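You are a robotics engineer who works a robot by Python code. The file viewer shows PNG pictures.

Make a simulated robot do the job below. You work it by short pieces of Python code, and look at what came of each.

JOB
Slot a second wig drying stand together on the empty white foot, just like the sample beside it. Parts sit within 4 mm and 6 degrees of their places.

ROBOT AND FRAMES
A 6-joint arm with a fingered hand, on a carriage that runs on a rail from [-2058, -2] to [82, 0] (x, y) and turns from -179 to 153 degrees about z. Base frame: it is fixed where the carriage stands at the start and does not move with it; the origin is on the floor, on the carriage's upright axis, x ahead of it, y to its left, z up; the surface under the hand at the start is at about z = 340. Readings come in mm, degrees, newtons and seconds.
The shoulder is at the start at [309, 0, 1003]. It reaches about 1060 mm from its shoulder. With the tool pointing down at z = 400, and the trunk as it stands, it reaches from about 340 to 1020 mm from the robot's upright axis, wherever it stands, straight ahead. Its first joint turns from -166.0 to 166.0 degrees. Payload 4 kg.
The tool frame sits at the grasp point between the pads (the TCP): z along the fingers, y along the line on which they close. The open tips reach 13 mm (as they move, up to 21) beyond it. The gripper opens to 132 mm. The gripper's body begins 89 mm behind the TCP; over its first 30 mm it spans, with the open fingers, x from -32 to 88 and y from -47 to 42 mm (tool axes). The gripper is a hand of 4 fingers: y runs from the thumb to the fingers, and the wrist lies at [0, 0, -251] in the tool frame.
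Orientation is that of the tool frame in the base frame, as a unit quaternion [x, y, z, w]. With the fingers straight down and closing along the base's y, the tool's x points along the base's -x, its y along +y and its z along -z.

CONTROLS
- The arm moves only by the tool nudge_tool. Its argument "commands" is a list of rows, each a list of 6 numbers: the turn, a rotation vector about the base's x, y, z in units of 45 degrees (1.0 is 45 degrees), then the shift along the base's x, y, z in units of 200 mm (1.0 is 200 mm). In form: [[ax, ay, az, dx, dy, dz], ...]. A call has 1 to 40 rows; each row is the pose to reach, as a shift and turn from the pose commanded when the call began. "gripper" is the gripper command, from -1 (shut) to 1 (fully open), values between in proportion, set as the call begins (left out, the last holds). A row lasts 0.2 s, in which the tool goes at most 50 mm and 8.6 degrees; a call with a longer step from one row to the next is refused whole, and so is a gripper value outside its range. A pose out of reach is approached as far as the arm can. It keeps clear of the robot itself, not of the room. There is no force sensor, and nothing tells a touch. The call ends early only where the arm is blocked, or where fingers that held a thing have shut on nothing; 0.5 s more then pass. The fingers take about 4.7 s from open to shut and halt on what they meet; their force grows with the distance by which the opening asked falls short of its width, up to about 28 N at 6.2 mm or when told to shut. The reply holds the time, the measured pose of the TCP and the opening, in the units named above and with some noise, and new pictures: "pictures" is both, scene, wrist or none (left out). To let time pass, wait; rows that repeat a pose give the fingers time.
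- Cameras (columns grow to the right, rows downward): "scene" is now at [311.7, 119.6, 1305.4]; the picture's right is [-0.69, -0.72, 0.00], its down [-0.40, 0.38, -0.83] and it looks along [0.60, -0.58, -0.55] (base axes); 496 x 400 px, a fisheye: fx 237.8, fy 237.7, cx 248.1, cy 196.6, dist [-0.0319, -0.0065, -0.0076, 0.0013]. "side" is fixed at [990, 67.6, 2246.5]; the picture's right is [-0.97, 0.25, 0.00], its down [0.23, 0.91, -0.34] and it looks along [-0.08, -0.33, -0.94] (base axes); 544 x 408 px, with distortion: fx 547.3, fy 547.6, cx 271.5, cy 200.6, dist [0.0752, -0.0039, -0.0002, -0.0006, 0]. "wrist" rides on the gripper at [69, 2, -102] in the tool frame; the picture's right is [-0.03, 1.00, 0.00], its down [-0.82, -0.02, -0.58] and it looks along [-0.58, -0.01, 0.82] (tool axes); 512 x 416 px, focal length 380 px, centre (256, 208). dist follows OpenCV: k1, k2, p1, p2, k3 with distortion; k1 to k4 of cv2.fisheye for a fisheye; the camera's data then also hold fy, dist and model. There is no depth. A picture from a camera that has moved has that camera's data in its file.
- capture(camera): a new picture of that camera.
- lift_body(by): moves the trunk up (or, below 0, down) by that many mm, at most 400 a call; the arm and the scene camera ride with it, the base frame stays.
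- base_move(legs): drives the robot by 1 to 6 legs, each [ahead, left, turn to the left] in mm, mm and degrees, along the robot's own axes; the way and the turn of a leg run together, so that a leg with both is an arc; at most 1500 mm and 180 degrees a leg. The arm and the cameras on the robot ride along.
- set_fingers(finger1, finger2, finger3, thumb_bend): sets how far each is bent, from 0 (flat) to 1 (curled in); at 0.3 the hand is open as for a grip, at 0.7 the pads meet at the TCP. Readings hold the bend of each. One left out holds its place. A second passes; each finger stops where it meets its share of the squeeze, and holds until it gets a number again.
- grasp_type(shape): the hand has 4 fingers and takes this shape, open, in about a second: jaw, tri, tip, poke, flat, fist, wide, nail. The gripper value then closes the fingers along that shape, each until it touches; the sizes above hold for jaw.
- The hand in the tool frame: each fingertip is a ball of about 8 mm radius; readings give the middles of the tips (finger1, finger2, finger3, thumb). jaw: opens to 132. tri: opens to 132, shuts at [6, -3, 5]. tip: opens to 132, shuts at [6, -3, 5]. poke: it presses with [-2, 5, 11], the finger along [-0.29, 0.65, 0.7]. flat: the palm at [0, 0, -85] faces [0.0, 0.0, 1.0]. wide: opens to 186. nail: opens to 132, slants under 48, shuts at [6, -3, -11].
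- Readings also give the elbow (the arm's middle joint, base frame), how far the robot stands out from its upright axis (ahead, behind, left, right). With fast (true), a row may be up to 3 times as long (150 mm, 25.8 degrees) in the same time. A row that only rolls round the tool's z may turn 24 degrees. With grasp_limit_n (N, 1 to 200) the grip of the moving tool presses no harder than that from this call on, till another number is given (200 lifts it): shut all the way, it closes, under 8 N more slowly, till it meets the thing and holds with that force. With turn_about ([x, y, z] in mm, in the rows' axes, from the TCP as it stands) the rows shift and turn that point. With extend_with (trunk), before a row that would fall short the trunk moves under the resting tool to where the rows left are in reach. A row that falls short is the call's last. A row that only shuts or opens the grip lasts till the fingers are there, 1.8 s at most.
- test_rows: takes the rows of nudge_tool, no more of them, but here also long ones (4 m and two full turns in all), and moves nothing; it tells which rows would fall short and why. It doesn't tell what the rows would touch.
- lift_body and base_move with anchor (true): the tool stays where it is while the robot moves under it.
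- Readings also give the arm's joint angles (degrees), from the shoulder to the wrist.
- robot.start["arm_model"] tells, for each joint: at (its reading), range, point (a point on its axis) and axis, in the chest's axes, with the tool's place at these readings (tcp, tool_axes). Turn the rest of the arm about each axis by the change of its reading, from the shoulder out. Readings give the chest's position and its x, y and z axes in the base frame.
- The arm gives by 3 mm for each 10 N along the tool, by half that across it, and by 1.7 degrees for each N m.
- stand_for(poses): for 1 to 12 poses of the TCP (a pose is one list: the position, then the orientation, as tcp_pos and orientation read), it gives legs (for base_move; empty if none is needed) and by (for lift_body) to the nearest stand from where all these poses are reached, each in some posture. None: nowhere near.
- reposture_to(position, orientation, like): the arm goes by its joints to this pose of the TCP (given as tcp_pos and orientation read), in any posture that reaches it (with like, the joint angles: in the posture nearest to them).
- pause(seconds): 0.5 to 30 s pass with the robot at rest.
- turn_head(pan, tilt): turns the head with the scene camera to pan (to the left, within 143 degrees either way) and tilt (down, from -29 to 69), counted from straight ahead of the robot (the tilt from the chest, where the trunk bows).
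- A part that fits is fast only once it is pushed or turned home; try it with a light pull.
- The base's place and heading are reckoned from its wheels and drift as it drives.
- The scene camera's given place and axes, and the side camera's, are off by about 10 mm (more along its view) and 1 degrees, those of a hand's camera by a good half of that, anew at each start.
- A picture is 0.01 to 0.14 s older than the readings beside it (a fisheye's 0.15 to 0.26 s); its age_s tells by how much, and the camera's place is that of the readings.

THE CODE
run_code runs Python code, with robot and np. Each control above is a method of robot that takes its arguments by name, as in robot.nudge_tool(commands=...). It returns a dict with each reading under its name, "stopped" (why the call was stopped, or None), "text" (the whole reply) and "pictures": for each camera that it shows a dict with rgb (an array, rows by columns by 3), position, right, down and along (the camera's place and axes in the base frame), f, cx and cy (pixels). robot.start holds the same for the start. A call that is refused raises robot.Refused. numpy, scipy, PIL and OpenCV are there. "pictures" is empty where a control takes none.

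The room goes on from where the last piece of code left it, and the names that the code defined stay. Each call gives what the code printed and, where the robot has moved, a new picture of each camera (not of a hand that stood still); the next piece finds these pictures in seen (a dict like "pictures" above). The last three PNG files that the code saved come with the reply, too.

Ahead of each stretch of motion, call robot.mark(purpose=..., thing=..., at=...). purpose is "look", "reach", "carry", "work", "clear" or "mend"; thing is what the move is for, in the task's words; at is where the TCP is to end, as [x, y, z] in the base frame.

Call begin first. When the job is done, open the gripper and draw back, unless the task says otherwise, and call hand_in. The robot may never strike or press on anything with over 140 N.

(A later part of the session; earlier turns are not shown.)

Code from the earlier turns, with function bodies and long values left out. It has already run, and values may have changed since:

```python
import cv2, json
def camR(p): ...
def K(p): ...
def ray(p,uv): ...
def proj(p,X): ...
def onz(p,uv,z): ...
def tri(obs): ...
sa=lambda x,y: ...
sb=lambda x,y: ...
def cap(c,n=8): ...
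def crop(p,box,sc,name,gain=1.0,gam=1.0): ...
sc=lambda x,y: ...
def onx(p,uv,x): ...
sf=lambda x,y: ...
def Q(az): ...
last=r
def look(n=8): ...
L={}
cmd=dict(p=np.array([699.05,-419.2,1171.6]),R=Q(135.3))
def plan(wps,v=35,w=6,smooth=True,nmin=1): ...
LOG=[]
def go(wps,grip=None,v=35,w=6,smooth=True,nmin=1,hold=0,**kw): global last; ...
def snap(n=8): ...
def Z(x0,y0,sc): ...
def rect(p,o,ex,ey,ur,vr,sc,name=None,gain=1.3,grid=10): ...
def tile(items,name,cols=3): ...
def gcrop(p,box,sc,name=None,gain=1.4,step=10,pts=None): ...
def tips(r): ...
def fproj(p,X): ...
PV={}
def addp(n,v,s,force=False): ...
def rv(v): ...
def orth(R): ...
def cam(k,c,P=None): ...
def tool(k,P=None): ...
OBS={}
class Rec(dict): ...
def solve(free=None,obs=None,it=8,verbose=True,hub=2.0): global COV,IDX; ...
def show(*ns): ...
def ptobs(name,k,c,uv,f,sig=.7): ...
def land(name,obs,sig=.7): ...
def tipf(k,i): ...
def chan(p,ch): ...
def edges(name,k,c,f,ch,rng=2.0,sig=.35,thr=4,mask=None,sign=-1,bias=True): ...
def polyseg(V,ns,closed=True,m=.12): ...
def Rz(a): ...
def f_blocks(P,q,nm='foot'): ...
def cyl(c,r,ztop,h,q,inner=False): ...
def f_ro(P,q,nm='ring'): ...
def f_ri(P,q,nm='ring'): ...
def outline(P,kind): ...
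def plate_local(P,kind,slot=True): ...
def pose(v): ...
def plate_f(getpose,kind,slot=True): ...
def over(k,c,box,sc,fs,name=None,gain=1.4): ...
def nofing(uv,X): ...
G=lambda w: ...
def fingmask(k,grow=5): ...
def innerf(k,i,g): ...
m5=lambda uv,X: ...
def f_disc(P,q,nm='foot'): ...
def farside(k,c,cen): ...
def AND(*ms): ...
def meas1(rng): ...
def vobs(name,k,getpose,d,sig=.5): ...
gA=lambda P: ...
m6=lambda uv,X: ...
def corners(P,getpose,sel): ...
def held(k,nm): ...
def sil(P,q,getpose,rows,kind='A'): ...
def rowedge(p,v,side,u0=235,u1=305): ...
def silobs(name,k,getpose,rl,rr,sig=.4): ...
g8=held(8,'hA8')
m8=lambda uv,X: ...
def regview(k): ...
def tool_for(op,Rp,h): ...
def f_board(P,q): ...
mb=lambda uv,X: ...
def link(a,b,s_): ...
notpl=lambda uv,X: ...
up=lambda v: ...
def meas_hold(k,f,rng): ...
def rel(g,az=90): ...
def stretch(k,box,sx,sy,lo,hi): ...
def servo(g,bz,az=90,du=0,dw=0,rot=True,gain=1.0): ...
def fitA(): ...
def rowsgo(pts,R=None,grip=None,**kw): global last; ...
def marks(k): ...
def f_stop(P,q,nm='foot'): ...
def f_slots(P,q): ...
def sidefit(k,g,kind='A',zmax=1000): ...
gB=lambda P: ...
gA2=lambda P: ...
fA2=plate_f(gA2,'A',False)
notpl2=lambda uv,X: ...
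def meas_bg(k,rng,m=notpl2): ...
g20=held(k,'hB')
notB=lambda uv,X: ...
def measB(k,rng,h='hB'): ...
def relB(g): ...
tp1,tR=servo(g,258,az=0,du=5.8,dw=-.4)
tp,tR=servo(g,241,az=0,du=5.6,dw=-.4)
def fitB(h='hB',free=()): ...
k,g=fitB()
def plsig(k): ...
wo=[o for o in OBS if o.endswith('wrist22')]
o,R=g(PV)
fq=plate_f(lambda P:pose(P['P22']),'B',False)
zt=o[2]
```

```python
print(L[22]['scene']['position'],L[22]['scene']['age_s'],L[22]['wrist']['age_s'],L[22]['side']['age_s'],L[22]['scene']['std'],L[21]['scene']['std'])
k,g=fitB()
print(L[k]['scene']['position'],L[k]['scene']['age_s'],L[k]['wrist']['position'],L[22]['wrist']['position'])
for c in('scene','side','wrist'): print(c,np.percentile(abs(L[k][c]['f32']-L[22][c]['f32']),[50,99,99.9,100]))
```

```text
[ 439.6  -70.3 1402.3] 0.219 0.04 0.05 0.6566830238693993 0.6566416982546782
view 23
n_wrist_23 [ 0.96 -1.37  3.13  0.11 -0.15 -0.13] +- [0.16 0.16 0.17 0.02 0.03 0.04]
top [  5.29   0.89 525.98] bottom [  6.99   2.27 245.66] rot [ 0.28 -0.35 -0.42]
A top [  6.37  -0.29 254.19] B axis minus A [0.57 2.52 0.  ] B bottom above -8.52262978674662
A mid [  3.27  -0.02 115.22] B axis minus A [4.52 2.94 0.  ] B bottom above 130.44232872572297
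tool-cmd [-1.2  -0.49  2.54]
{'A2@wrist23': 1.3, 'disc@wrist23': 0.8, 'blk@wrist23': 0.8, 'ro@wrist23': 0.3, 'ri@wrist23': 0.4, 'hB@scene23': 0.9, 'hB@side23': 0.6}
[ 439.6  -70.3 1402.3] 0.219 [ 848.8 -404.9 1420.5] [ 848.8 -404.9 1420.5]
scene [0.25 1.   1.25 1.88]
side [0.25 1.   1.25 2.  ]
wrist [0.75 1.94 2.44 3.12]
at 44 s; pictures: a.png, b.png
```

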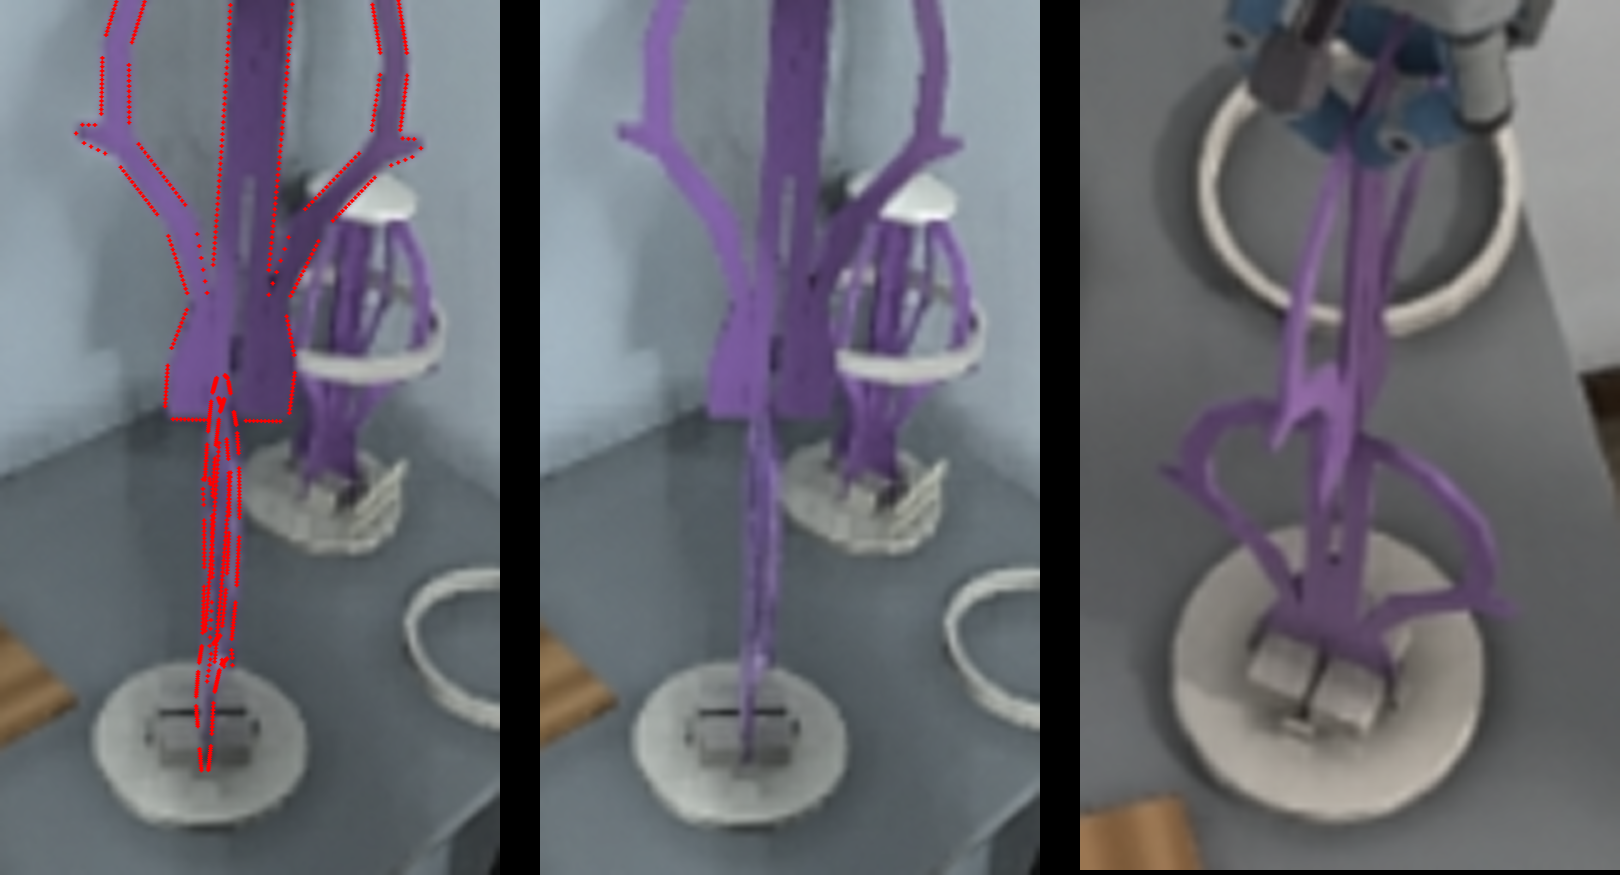

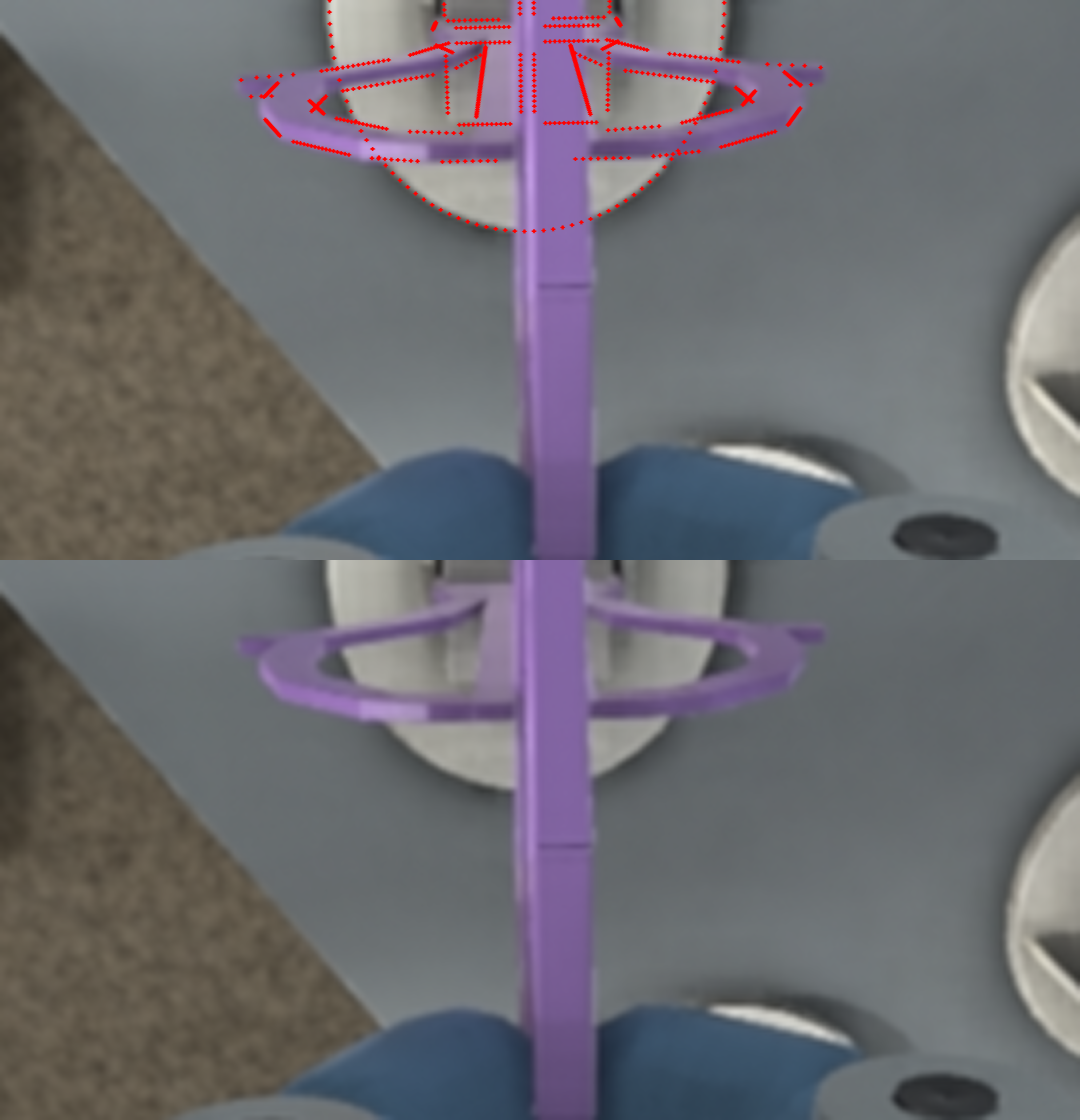

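```python
for o_ in [o for o in OBS if o.endswith('23')]: del OBS[o_]
def lagged(g,nm):
    addp(nm,np.zeros(3),3);return lambda P:(g(P)[0]+P[nm],g(P)[1])
def measB(k,rng,h='hB',useA=True):
    g=held(k,h);f=plate_f(g,'B',False);zt=tool(k)[0][2];fm=fingmask(k)
    def notpur(uv,X):
        m=cv2.dilate((chan(L[k]['wrist'],'pur')>12).astype(np.uint8),np.ones((5,5),np.uint8));return m[np.clip(uv[:,1].round().astype(int),0,415),np.clip(uv[:,0].round().astype(int),0,511)]==0
    nm=f'A_{k}' if f'A_{k}' in PV else 'A2'
    edges('A2',k,'wrist',plate_f(lambda P:pose(P[nm]),'A',False),'pur',rng,thr=5,mask=AND(notB,up(108),lambda uv,X:X[:,2]>802))
    edges('disc',k,'wrist',f_disc,'lum',rng,.5,thr=10,mask=AND(notB,notpur,up(108),farside(k,'wrist',PV['foot'])))
    edges('blk',k,'wrist',f_blocks,'lum',1.2,.5,thr=6,mask=AND(notB,notpur),sign=0,bias=False)
    for n_,ff in(('ro',f_ro),('ri',f_ri)): edges(n_,k,'wrist',ff,'lum',rng,1,thr=10,mask=AND(fm,notpur,notB))
    f=plate_f(lagged(g,f'lag{k}'),'B',False)
    edges('hB',k,'scene',f,'pur',min(rng,2),thr=3,mask=lambda uv,X:(X[:,2]<zt-20)&(X[:,2]>812)&~((uv[:,0]>290)&(uv[:,1]>142)&(uv[:,1]<222))&~((abs(uv[:,0]-279)<6)&(uv[:,1]>183)))
    return g,f
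edges('hA',8,'scene',plate_f(lagged(g8,'lag8'),'A',False),'pur',1.5,thr=3,mask=lambda uv,X:(X[:,2]<1095)&((X[:,1]<-365)|(X[:,2]>900)))
edges('hB',20,'scene',plate_f(lagged(g20,'lag20'),'B',False),'pur',1.5,thr=3,mask=lambda uv,X:(X[:,2]<1110))
for kk in(21,22): measB(kk,1.5)
for o_ in [o for o in OBS if o.startswith('tip') and o.endswith('scene4')]: del OBS[o_]
solve(verbose=False,it=4)
show('wrist','scene','side','foot','footd','hB','A2','pl_H','lag8','lag20','lag21','lag22');g=held(22,'hB');relB(held(21,'hB'));relB(g);print(tool(22)[0]-cmd['p'])
```

```text
wrist [-2.5   0.87  3.5  -0.75  0.77  0.38] +- [0.23 0.49 0.84 0.05 0.07 0.1 ]
scene [ 2.28 -5.48 -5.04  0.54 -0.37 -0.04] +- [1.29 1.22 1.37 0.08 0.1  0.08]
side [-2.94 -2.53  3.9  -0.07  0.63  0.29] +- [1.41 1.33 2.55 0.05 0.06 0.11]
foot [ 803.68 -466.36  798.87   52.19] +- [0.38 0.42 0.99 0.11]
footd [ 29.91   2.49  74.66 -27.03   8.  ] +- [0.06 0.02 0.14 0.18 3.  ]
hB [-0.83  0.45 -2.83  0.81 -0.03  1.09] +- [0.42 0.15 0.89 0.05 0.08 0.12]
A2 [ 807.67 -461.68 1052.87    1.23   -0.12  142.39] +- [0.34 0.39 0.88 0.05 0.06 0.11]
pl_H [279.4] +- [0.61]
lag8 [ 0.08 -0.91 -0.21] +- [1.04 0.65 0.94]
lag20 [-0.47  0.59 -2.22] +- [0.72 0.69 0.83]
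lag21 [-1.17  2.91 -0.6 ] +- [0.74 0.66 0.75]
lag22 [-0.24  0.56  2.83] +- [0.74 0.65 0.71]
top [  5.31  -1.53 543.94] bottom [  3.08  -2.66 264.55] rot [-0.23  0.46  0.22]
A top [  6.15  -0.29 254.  ] B axis minus A [-3.16 -2.41  0.  ] B bottom above 10.55440133781076
A mid [  3.17  -0.01 115.03] B axis minus A [-1.29 -3.25  0.  ] B bottom above 149.52209155098888
top [  5.69   0.65 522.77] bottom [  5.55   2.18 243.38] rot [ 0.31  0.03 -0.34]
A top [  6.15  -0.29 254.  ] B axis minus A [-0.6   2.41  0.  ] B bottom above -10.61883600518604
A mid [  3.17  -0.01 115.03] B axis minus A [2.32 2.9  0.  ] B bottom above 128.34885420799208
[-1.22 -0.26 -0.61]
at 44 s; pictures: none, as the robot has not moved
```

```python
tp1,tR=servo(g,215,az=0,du=4.8,dw=0);tp2,_=servo(g,130,az=0,du=3,dw=0);tp,_=servo(g,104,az=0,du=2.6,dw=0)
rows,_,_=plan([(tp1,tR),(tp2,tR),(tp,tR)],v=14)
def go2(wps,v=14,w=6,tail=(.3,.08),grip=None,**kw):
    """like go, with a soft landing so the last pictures show a settled arm"""
    global last
    rows,p,R=plan(wps,v,w);prev=rows[-2] if len(rows)>1 else np.zeros(6)
    rows=np.vstack([rows[:-1]]+[rows[-1]+(prev-rows[-1])*t for t in tail]+[rows[-1]])
    if grip is not None: kw['gripper']=float(grip)
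    r=robot.nudge_tool(commands=rows.tolist(),**kw);last=r;cmd['p']=p;cmd['R']=R;LOG.append((p,R,r))
    print('rows',len(rows),'stopped',r['stopped'],'tcp',r['tcp_pos'],'err',r['tcp_pos']-p,'w',r['gripper_width'],'chest',r['chest position'],'t',r['clock'])
    if r['stopped']: print(r['text'])
go2([(tp1,tR),(tp2,tR),(tp,tR)],v=14)
Aprev='A2'
def fitB(h='hB'):
    global Aprev,gA2,fA2
    k=snap();regview(k);PV[f'n_wrist_{k}'][:]=PV[f'n_wrist_{k-1}']*[.7,.7,0,.5,.5,.5];nm=f'A_{k}';addp(nm,PV[Aprev],[6,6,.2,1.5,.3,.7]);Aprev=nm
    gA2=lambda P:pose(P[nm]);fA2=plate_f(gA2,'A',False)
    def seat(P):
        o,R=pose(P[nm]);return ((o-R[:,2]*267)[:2]-P['foot'][:2])/.3
    OBS['seat'+nm]=seat
    for rng in(3,2.5,1.5,1.5):
        g,f=measB(k,rng,h);edges('A2',k,'side',fA2,'pur',1.5,thr=4,mask=lambda uv,X:(np.hypot(*(X[:,:2]-PV['foot'][:2]).T)>40)&(X[:,2]<1000));solve([f'n_wrist_{k}',f'lag{k}',nm],verbose=False)
    show(f'n_wrist_{k}',f'lag{k}');relB(g);print('tool-cmd',tool(k)[0]-cmd['p'],plsig(k))
    print({o:round(float(np.sqrt(np.mean(OBS[o](PV)**2))),1) for o in OBS if o.endswith(str(k)) and len(OBS[o](PV))})
    tile([over(k,'scene',(235,110,335,285),5,[f,fA2]),crop(L[k]['scene'],(235,110,335,285),5,None,1.5),crop(L[k]['side'],(255,80,345,225),6,None,1.4)],'a.png',3)
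    tile([over(k,'wrist',(130,0,400,140),4,[f_blocks,f_disc,fA2]),crop(L[k]['wrist'],(130,0,400,140),4,None,1.3)],'b.png',1)
    return k,g
k,g=fitB()
```

```text
rows 15 stopped None tcp [806.6, -463.2, 1179.9] err [-0.05 -0.07 -0.15] w 0.9 chest [275.4, -193.8, 1103.6] t 47.1
view 24
n_wrist_24 [-0.38 -0.78 -0.92 -0.16  0.18 -0.07] +- [0.33 0.35 0.26 0.05 0.05 0.1 ]
lag24 [-0.6   1.41  0.36] +- [0.75 0.77 0.79]
top [  3.69  -0.42 383.71] bottom [  2.96  -1.27 104.31] rot [-0.17  0.15  0.07]
A top [  6.27  -0.4  253.95] B axis minus A [-2.92 -0.41  0.  ] B bottom above -149.63883776557248
A mid [  3.24  -0.18 114.99] B axis minus A [-0.25 -1.05  0.  ] B bottom above -10.672012080347145
tool-cmd [-0.21  0.33 -0.31] (array([ 71.07, 207.33, 246.1 ]), array([246.51, 259.84, 285.65, 275.79, 273.  ]))
{'seatA_24': 1.1, 'A2@wrist24': 0.7, 'disc@wrist24': 0.2, 'blk@wrist24': 0.5, 'ro@wrist24': 0.2, 'ri@wrist24': 0.2, 'hB@scene24': 0.5, 'A2@side24': 0.5}
at 47 s; pictures: scene, wrist, side, a.png, b.png
```

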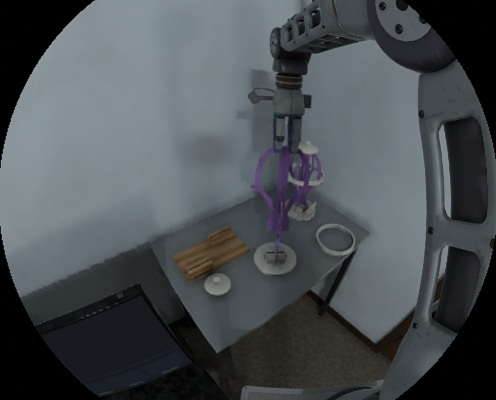

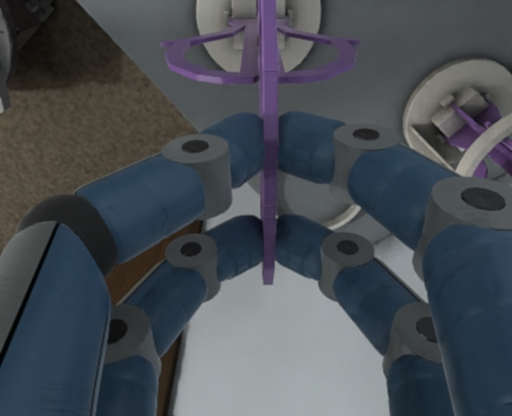

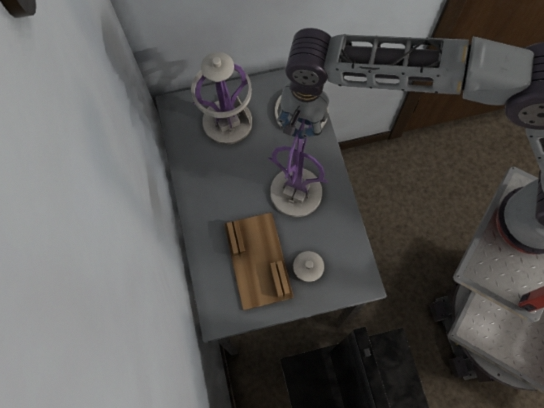

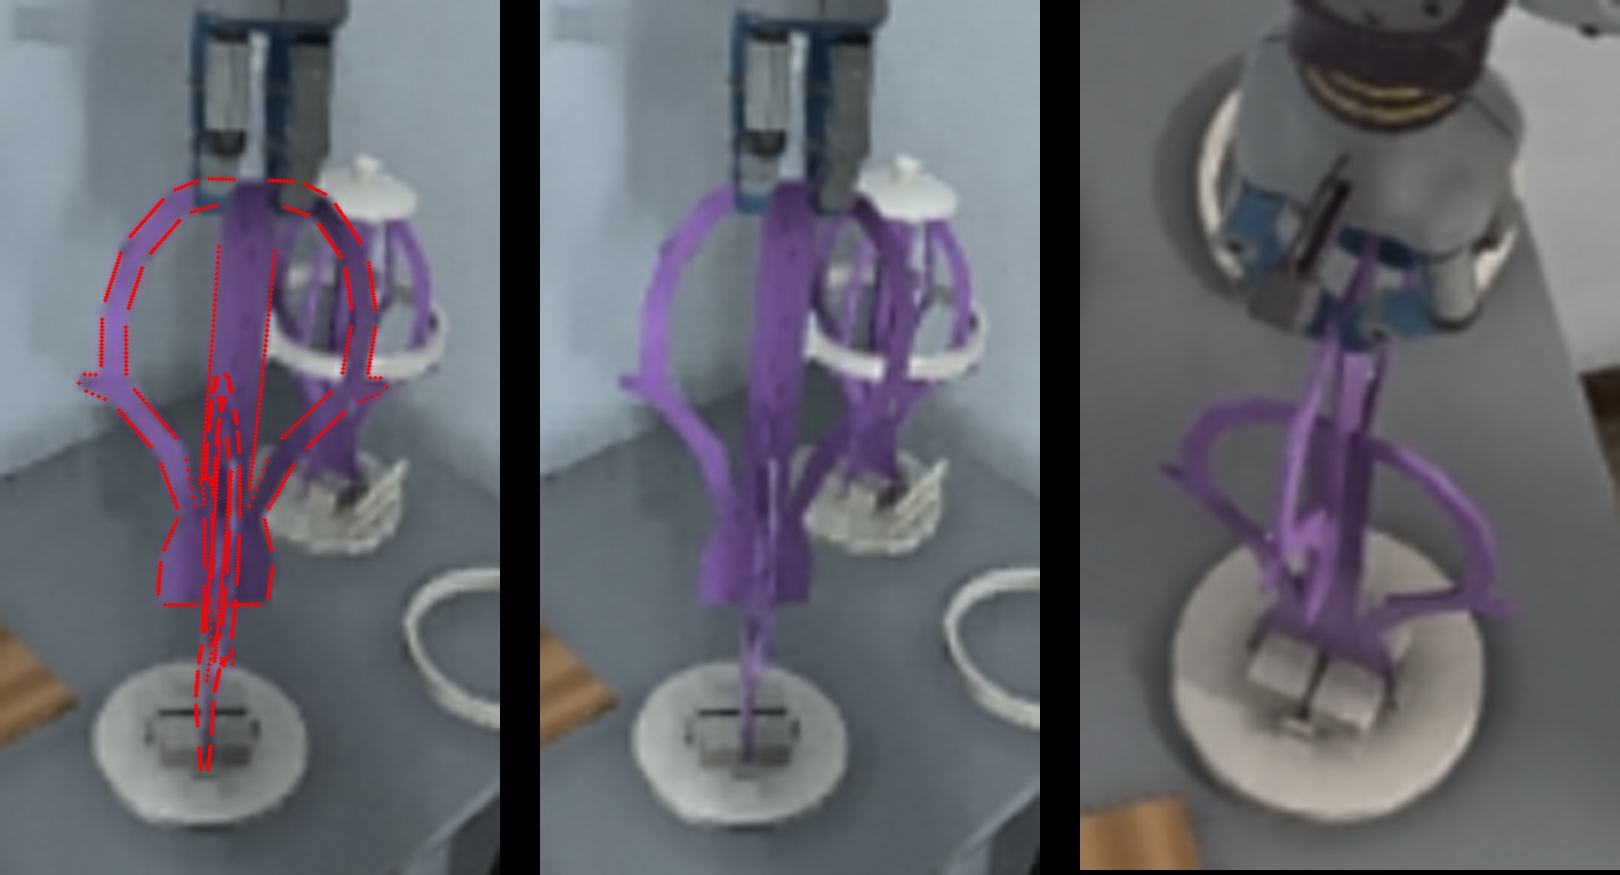

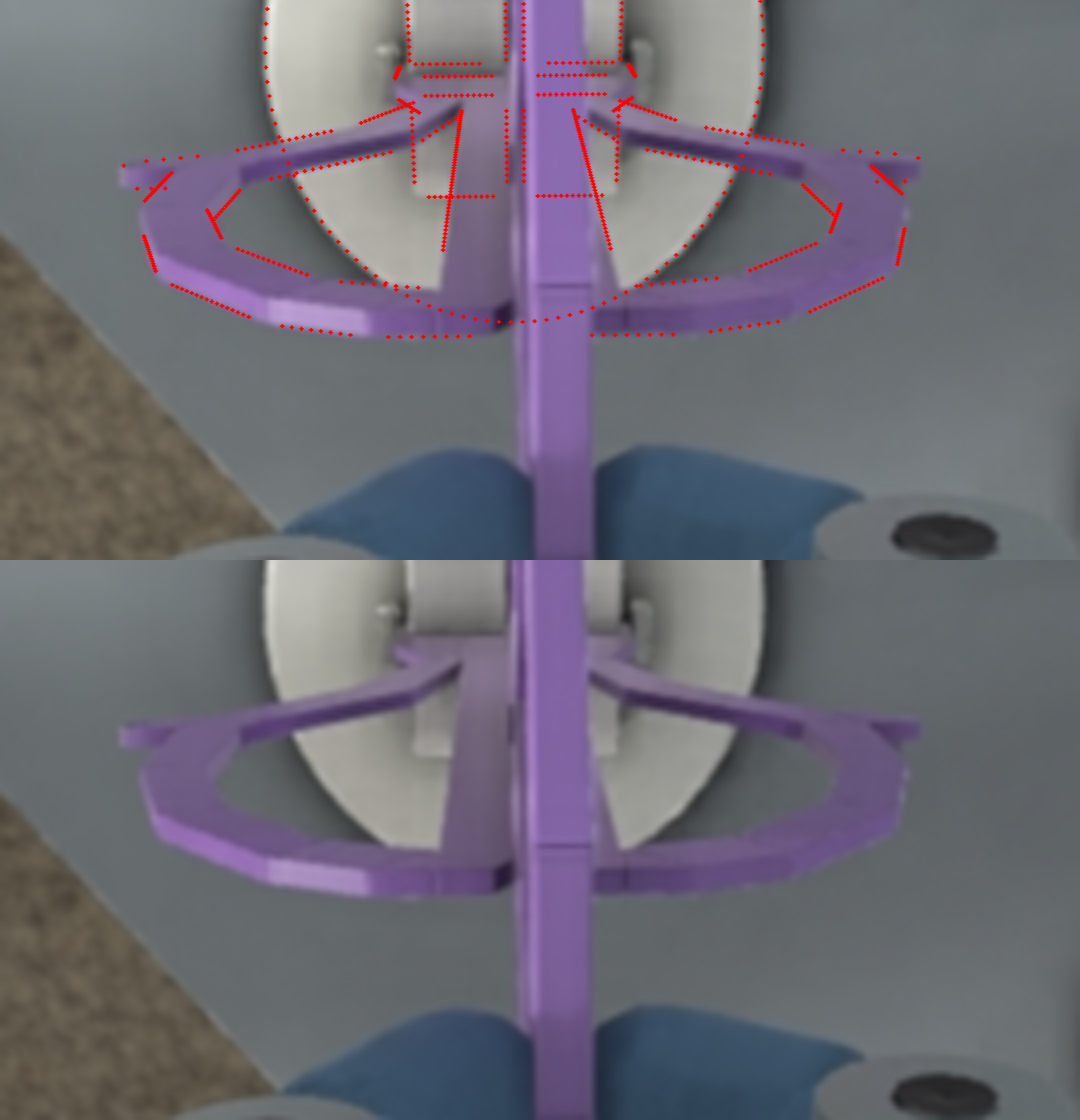

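```python
tp,tR=servo(g,2.5,az=0,du=.1,dw=-.3,rot=False)
go2([(tp,tR)],v=16)
k,g=fitB()
I=chan(L[k]['wrist'],'lum')
for v in(3,8,14,20,26): print(v,I[v-2:v+3,252:266].mean(0).round(0))
```

```text
rows 10 stopped None tcp [803.9, -466.6, 1077.8] err [-0.23 -1.81 -0.44] w 0.9 chest [275.5, -193.7, 1103.6] t 49.6
view 25
n_wrist_25 [ 1.11 -1.18  1.17  0.04  0.06 -0.01] +- [0.25 0.27 0.23 0.05 0.05 0.07]
lag25 [ 0.26  0.42 -0.76] +- [0.84 0.84 1.06]
top [ -1.1    0.76 282.  ] bottom [-1.17 -0.03  2.61] rot [-0.16  0.02  0.14]
A top [ -1.25   0.14 253.78] B axis minus A [0.15 0.54 0.  ] B bottom above -251.17455989481164
A mid [ -0.7    0.15 114.78] B axis minus A [-0.44  0.14  0.  ] B bottom above -112.17565077322331
tool-cmd [-1.56 -1.06 -0.2 ] (array([ 71.05, 207.28, 245.97]), array([244.41, 260.9 , 287.1 , 275.39, 273.15]))
{'seatA_25': 0.6, 'A2@wrist25': 0.7, 'disc@wrist25': 0.2, 'blk@wrist25': 1.0, 'ro@wrist25': 0.5, 'ri@wrist25': 0.3, 'hB@scene25': 0.6, 'A2@side25': 0.6}
3 [105. 104. 104. 102.  96.  79.  64.  90. 112. 122. 135. 116.  92.  89.]
8 [101. 101. 100.  99.  93.  77.  74. 109. 124. 127. 148. 124.  93.  89.]
14 [ 95.  94.  93.  90.  84.  69.  61.  96. 125. 127. 142. 122.  94.  89.]
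20 [ 84.  83.  81.  79.  75.  63.  51.  70.  91.  91. 106. 108.  95.  90.]
26 [ 68.  67.  66.  66.  64.  54.  48.  60.  70.  74.  99. 107.  96.  90.]
at 50 s; pictures: scene, wrist, side, a.png, b.png
```

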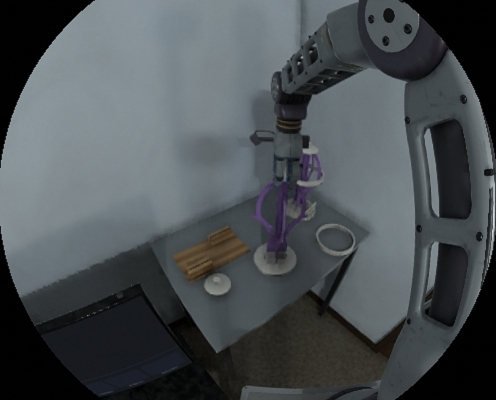

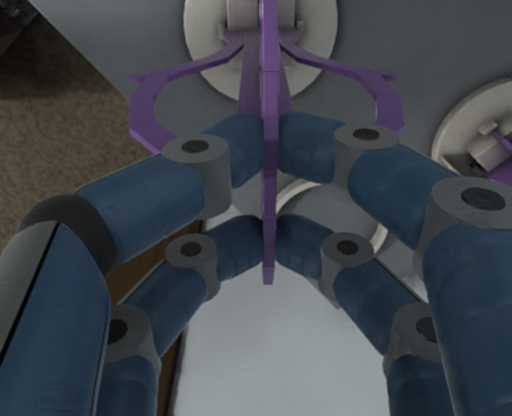

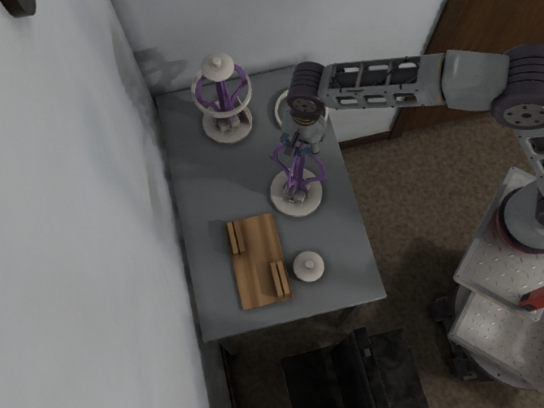

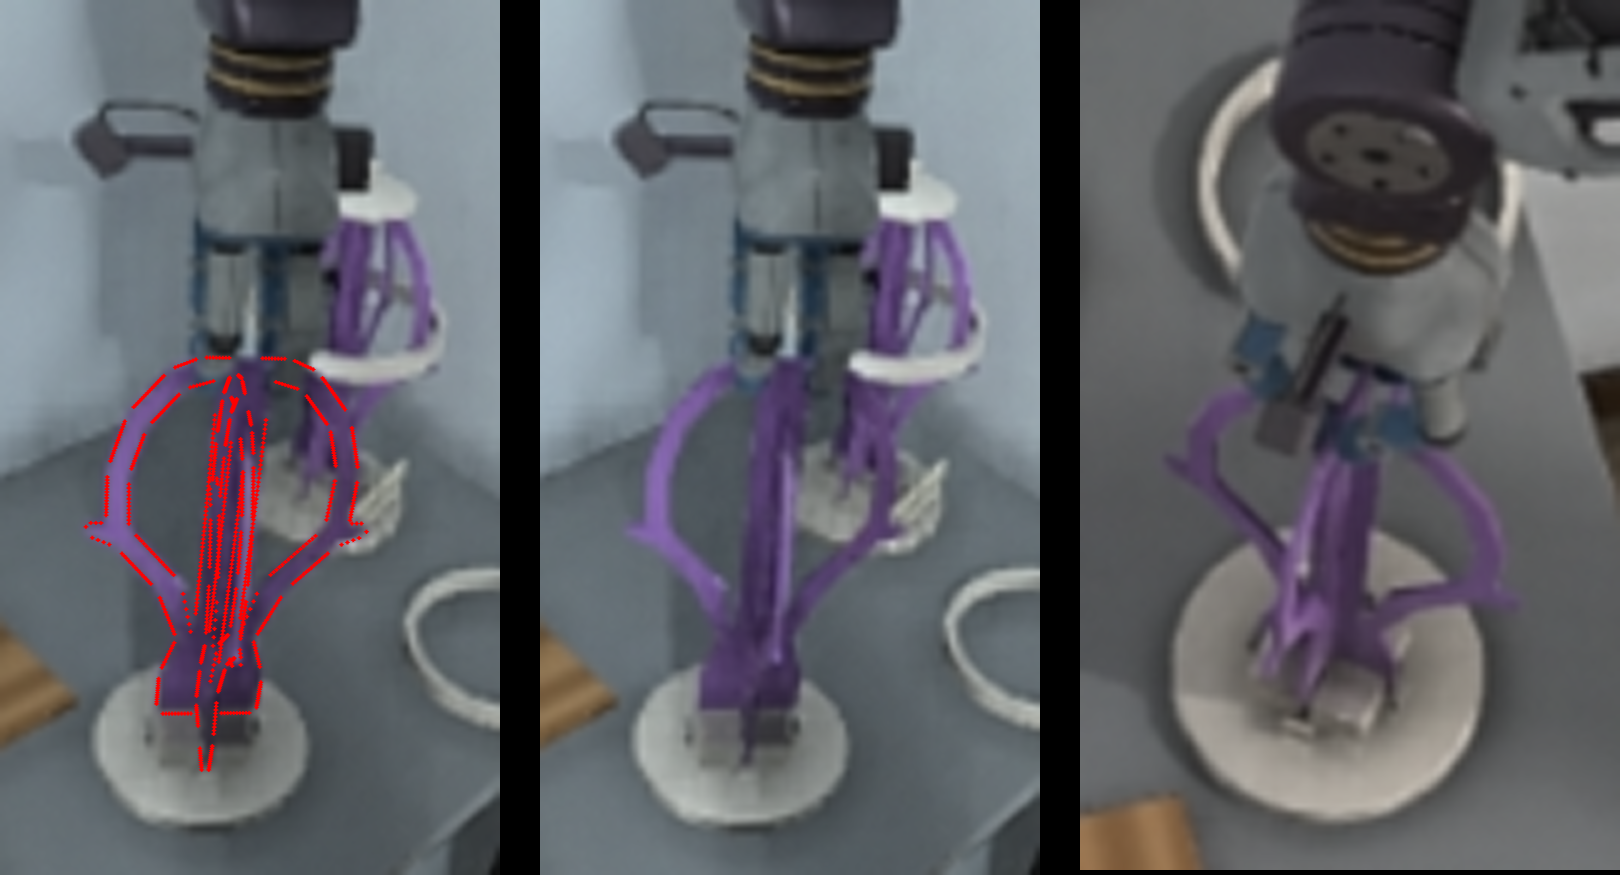

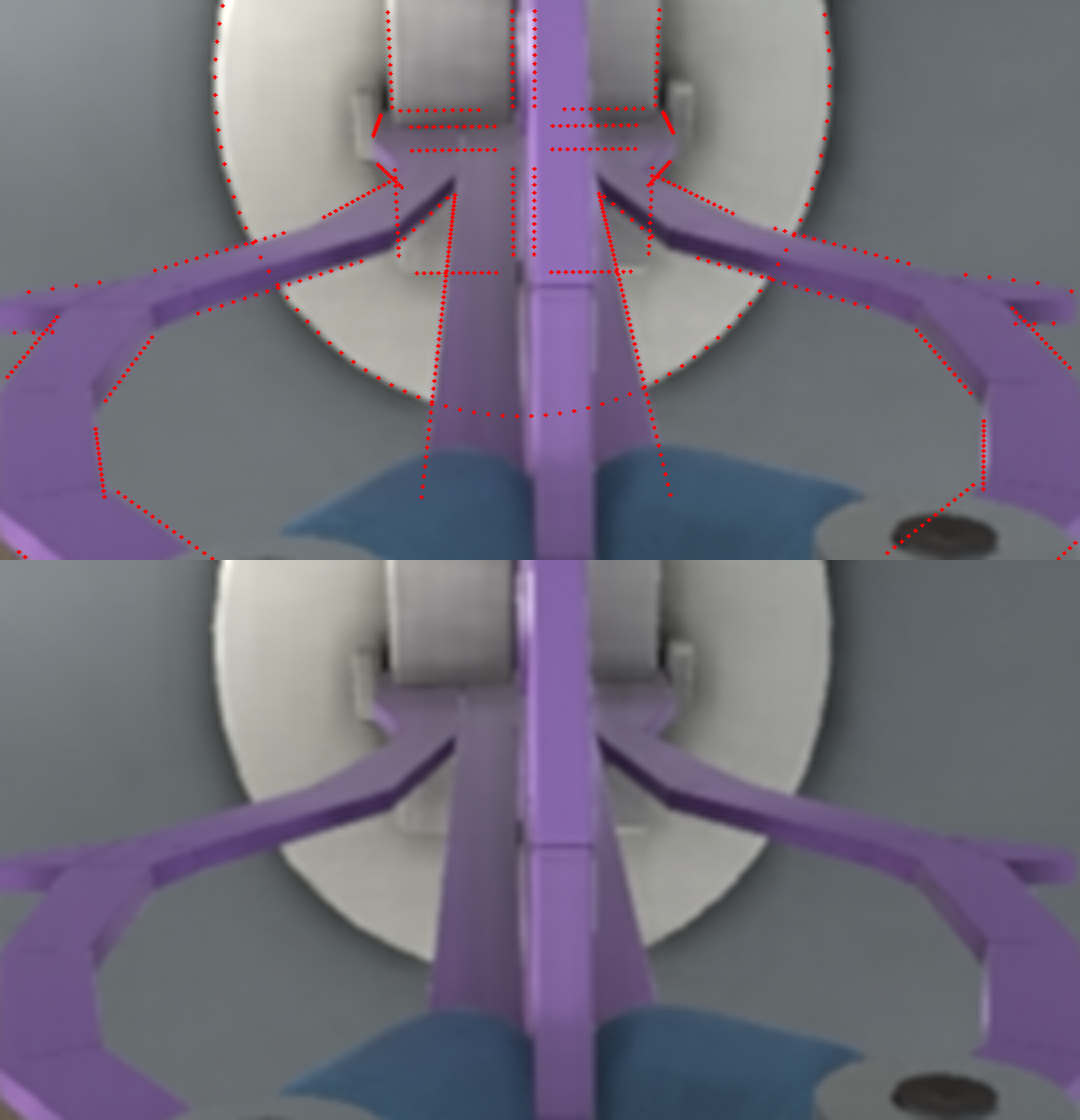

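```python
RB_=Rz(PV['foot'][3]);p=cmd['p'].copy()
rowsgo([p+RB_@[.6,.35,-1.5],p+RB_@[.8,.35,-4],p+RB_@[.9,.3,-6.5],p+RB_@[.9,.3,-7.5]])
k,g=fitB()
I=chan(L[k]['wrist'],'lum')
for v in(3,8,14,20,26): print(v,I[v-2:v+3,252:266].mean(0).round(0))
```

```text
stopped None tcp [804.5, -464.9, 1069.8] err [ 0.05 -1.   -0.94] w 0.9 t 50.8 [[18.3, 6.8, 3.8], [-17.9, 7.3, 4.4], [-18.6, -6.1, 4.2], [19.0, -6.2, 3.4]]
view 26
n_wrist_26 [-0.21 -1.36 -0.89 -0.02  0.08 -0.04] +- [0.23 0.27 0.23 0.05 0.05 0.06]
lag26 [ 0.14 -0.17 -1.18] +- [0.86 0.84 1.09]
top [  1.03   1.08 273.58] bottom [ 0.49  0.38 -5.81] rot [-0.14  0.11  0.17]
A top [  0.8    0.55 253.55] B axis minus A [0.19 0.48 0.  ] B bottom above -259.36134096672424
A mid [  0.35   0.36 114.55] B axis minus A [0.38 0.33 0.  ] B bottom above -120.36221838179279
tool-cmd [-0.83 -0.08 -1.12] (array([ 71.06, 214.71, 246.07]), array([247.56, 261.29, 288.55, 275.44, 273.21]))
{'seatA_26': 0.4, 'A2@wrist26': 0.8, 'disc@wrist26': 0.2, 'blk@wrist26': 0.7, 'ro@wrist26': 0.3, 'ri@wrist26': 0.2, 'hB@scene26': 0.5, 'A2@side26': 0.5}
3 [111. 110. 108. 105.  99.  85.  69.  76.  92.  98. 101.  98.  90.  87.]
8 [ 98.  97.  96.  95.  90.  75.  61.  74.  87. 103. 124. 111.  90.  87.]
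14 [ 93.  92.  90.  88.  83.  69.  53.  65.  83. 120. 156. 128.  91.  86.]
20 [ 83.  82.  81.  80.  77.  65.  52.  65.  77.  91. 115. 109.  92.  87.]
26 [ 74.  73.  72.  72.  72.  62.  48.  58.  67.  75. 101. 105.  93.  87.]
at 51 s; pictures: scene, wrist, side, a.png, b.png
```

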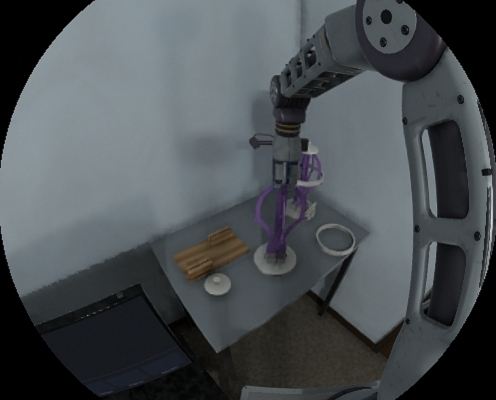

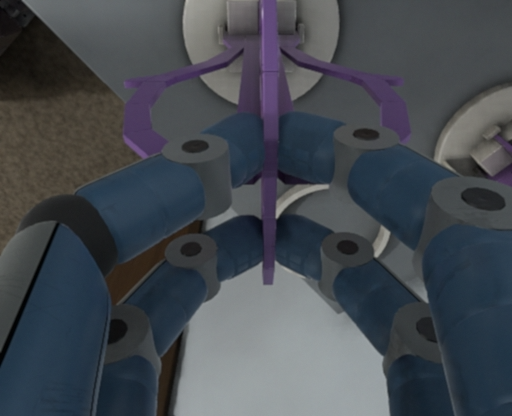

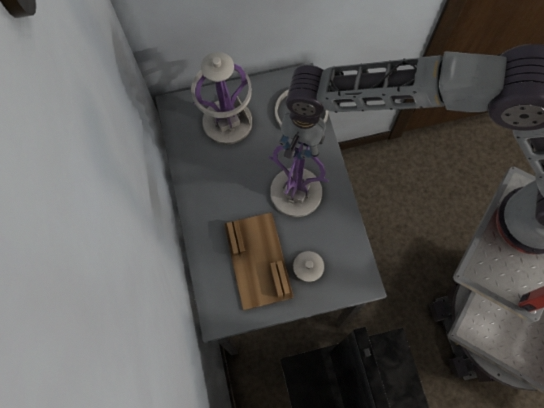

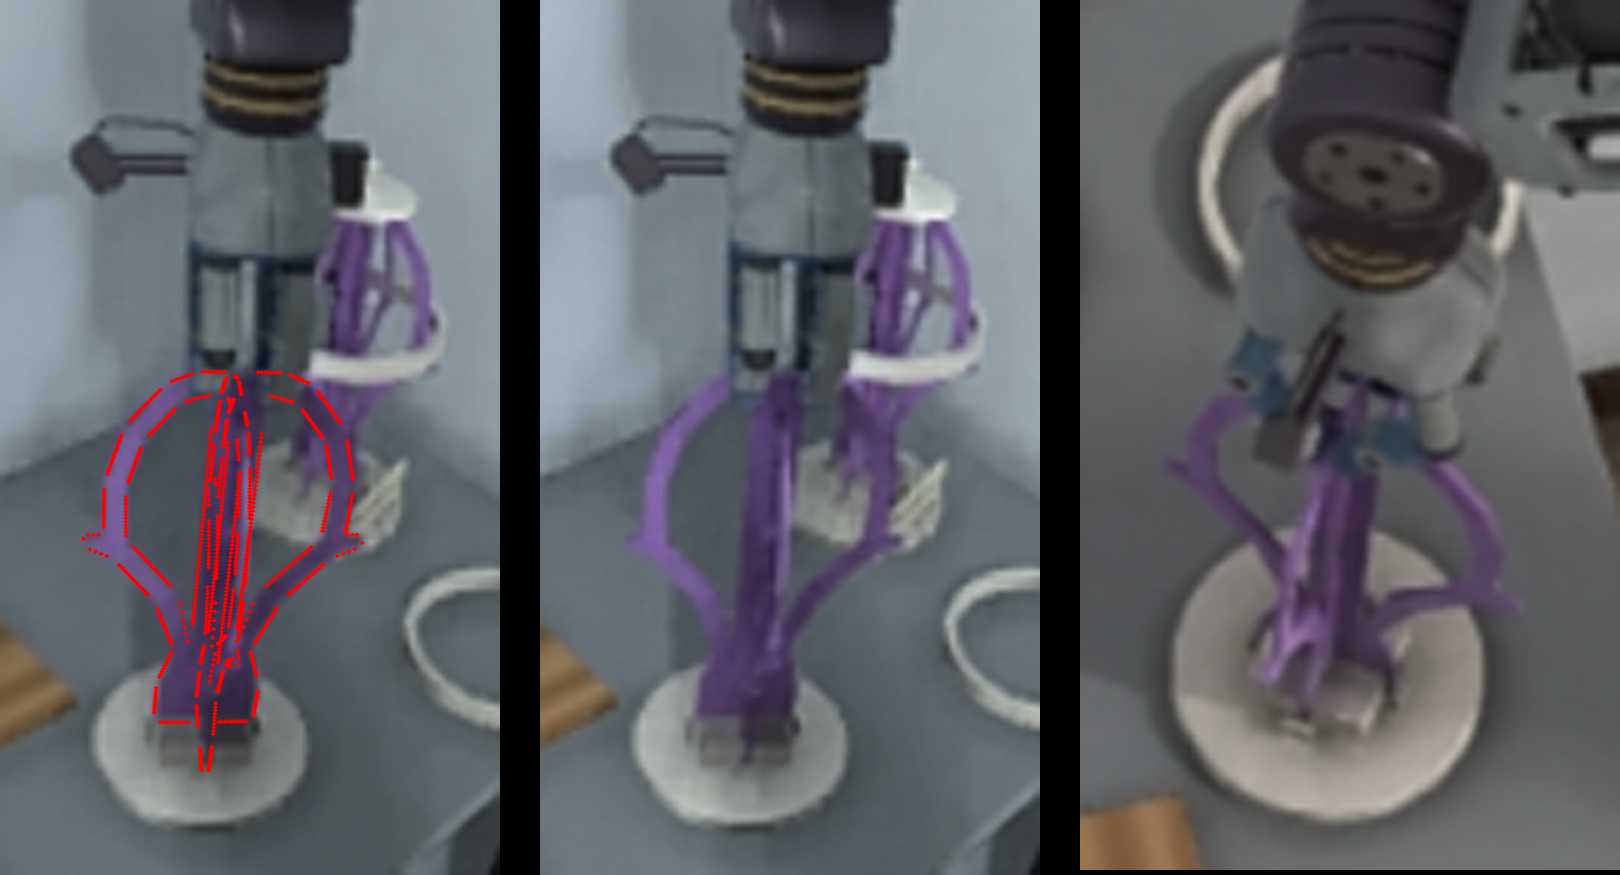

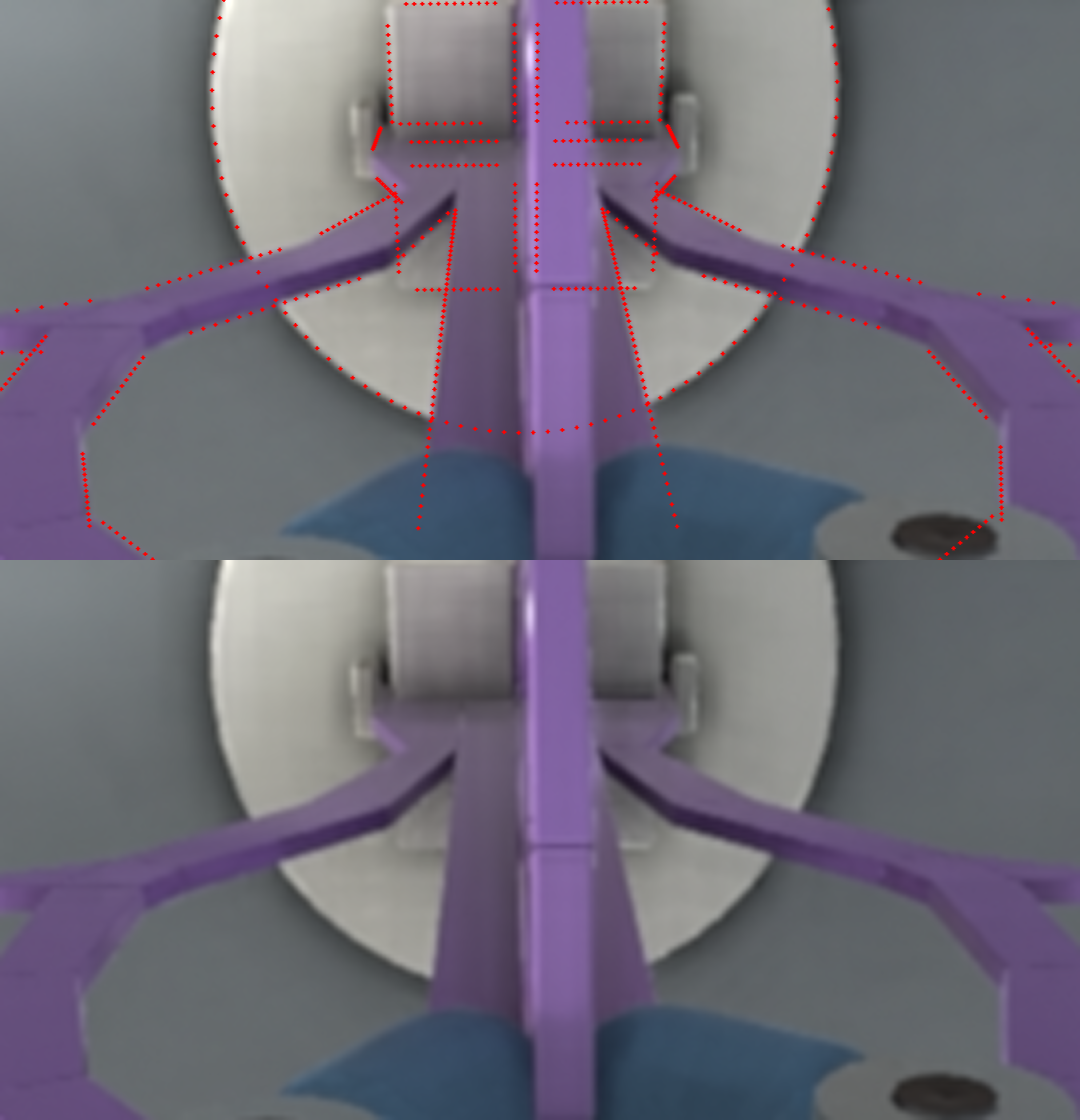

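```python
p=cmd['p'].copy()
rowsgo([p+RB_@[-.3,-.3,-3],p+RB_@[-.4,-.4,-7],p+RB_@[-.4,-.4,-11],p+RB_@[-.4,-.4,-14],p+RB_@[-.4,-.4,-15]])
k,g=fitB()
```

```text
stopped None tcp [804.9, -465.0, 1055.8] err [ 0.38 -0.54  0.06] w 0.9 t 52.1 [[18.3, 6.8, 3.8], [-17.9, 7.3, 4.4], [-18.6, -6.1, 4.2], [19.0, -6.2, 3.4]]
view 27
n_wrist_27 [ 0.92 -0.74  0.45 -0.09 -0.02 -0.02] +- [0.23 0.26 0.23 0.05 0.05 0.06]
lag27 [0.15 0.63 0.3 ] +- [0.88 0.85 1.17]
top [  0.19   0.25 259.28] bottom [ -0.12  -0.08 -20.11] rot [-0.07  0.06  0.23]
A top [  0.14  -0.23 253.19] B axis minus A [0.04 0.48 0.  ] B bottom above -273.30234441208313
A mid [ -0.16   0.01 114.19] B axis minus A [0.19 0.07 0.  ] B bottom above -134.30288834852763
tool-cmd [-0.76 -0.68 -0.42] (array([ 71.04, 214.75, 246.  ]), array([249.35, 261.66, 289.57, 275.44, 273.12]))
{'seatA_27': 1.2, 'A2@wrist27': 0.8, 'disc@wrist27': 0.3, 'blk@wrist27': 1.3, 'ro@wrist27': 0.3, 'ri@wrist27': 0.5, 'hB@scene27': 0.5, 'A2@side27': 0.6}
at 52 s; pictures: scene, wrist, side, a.png, b.png
```

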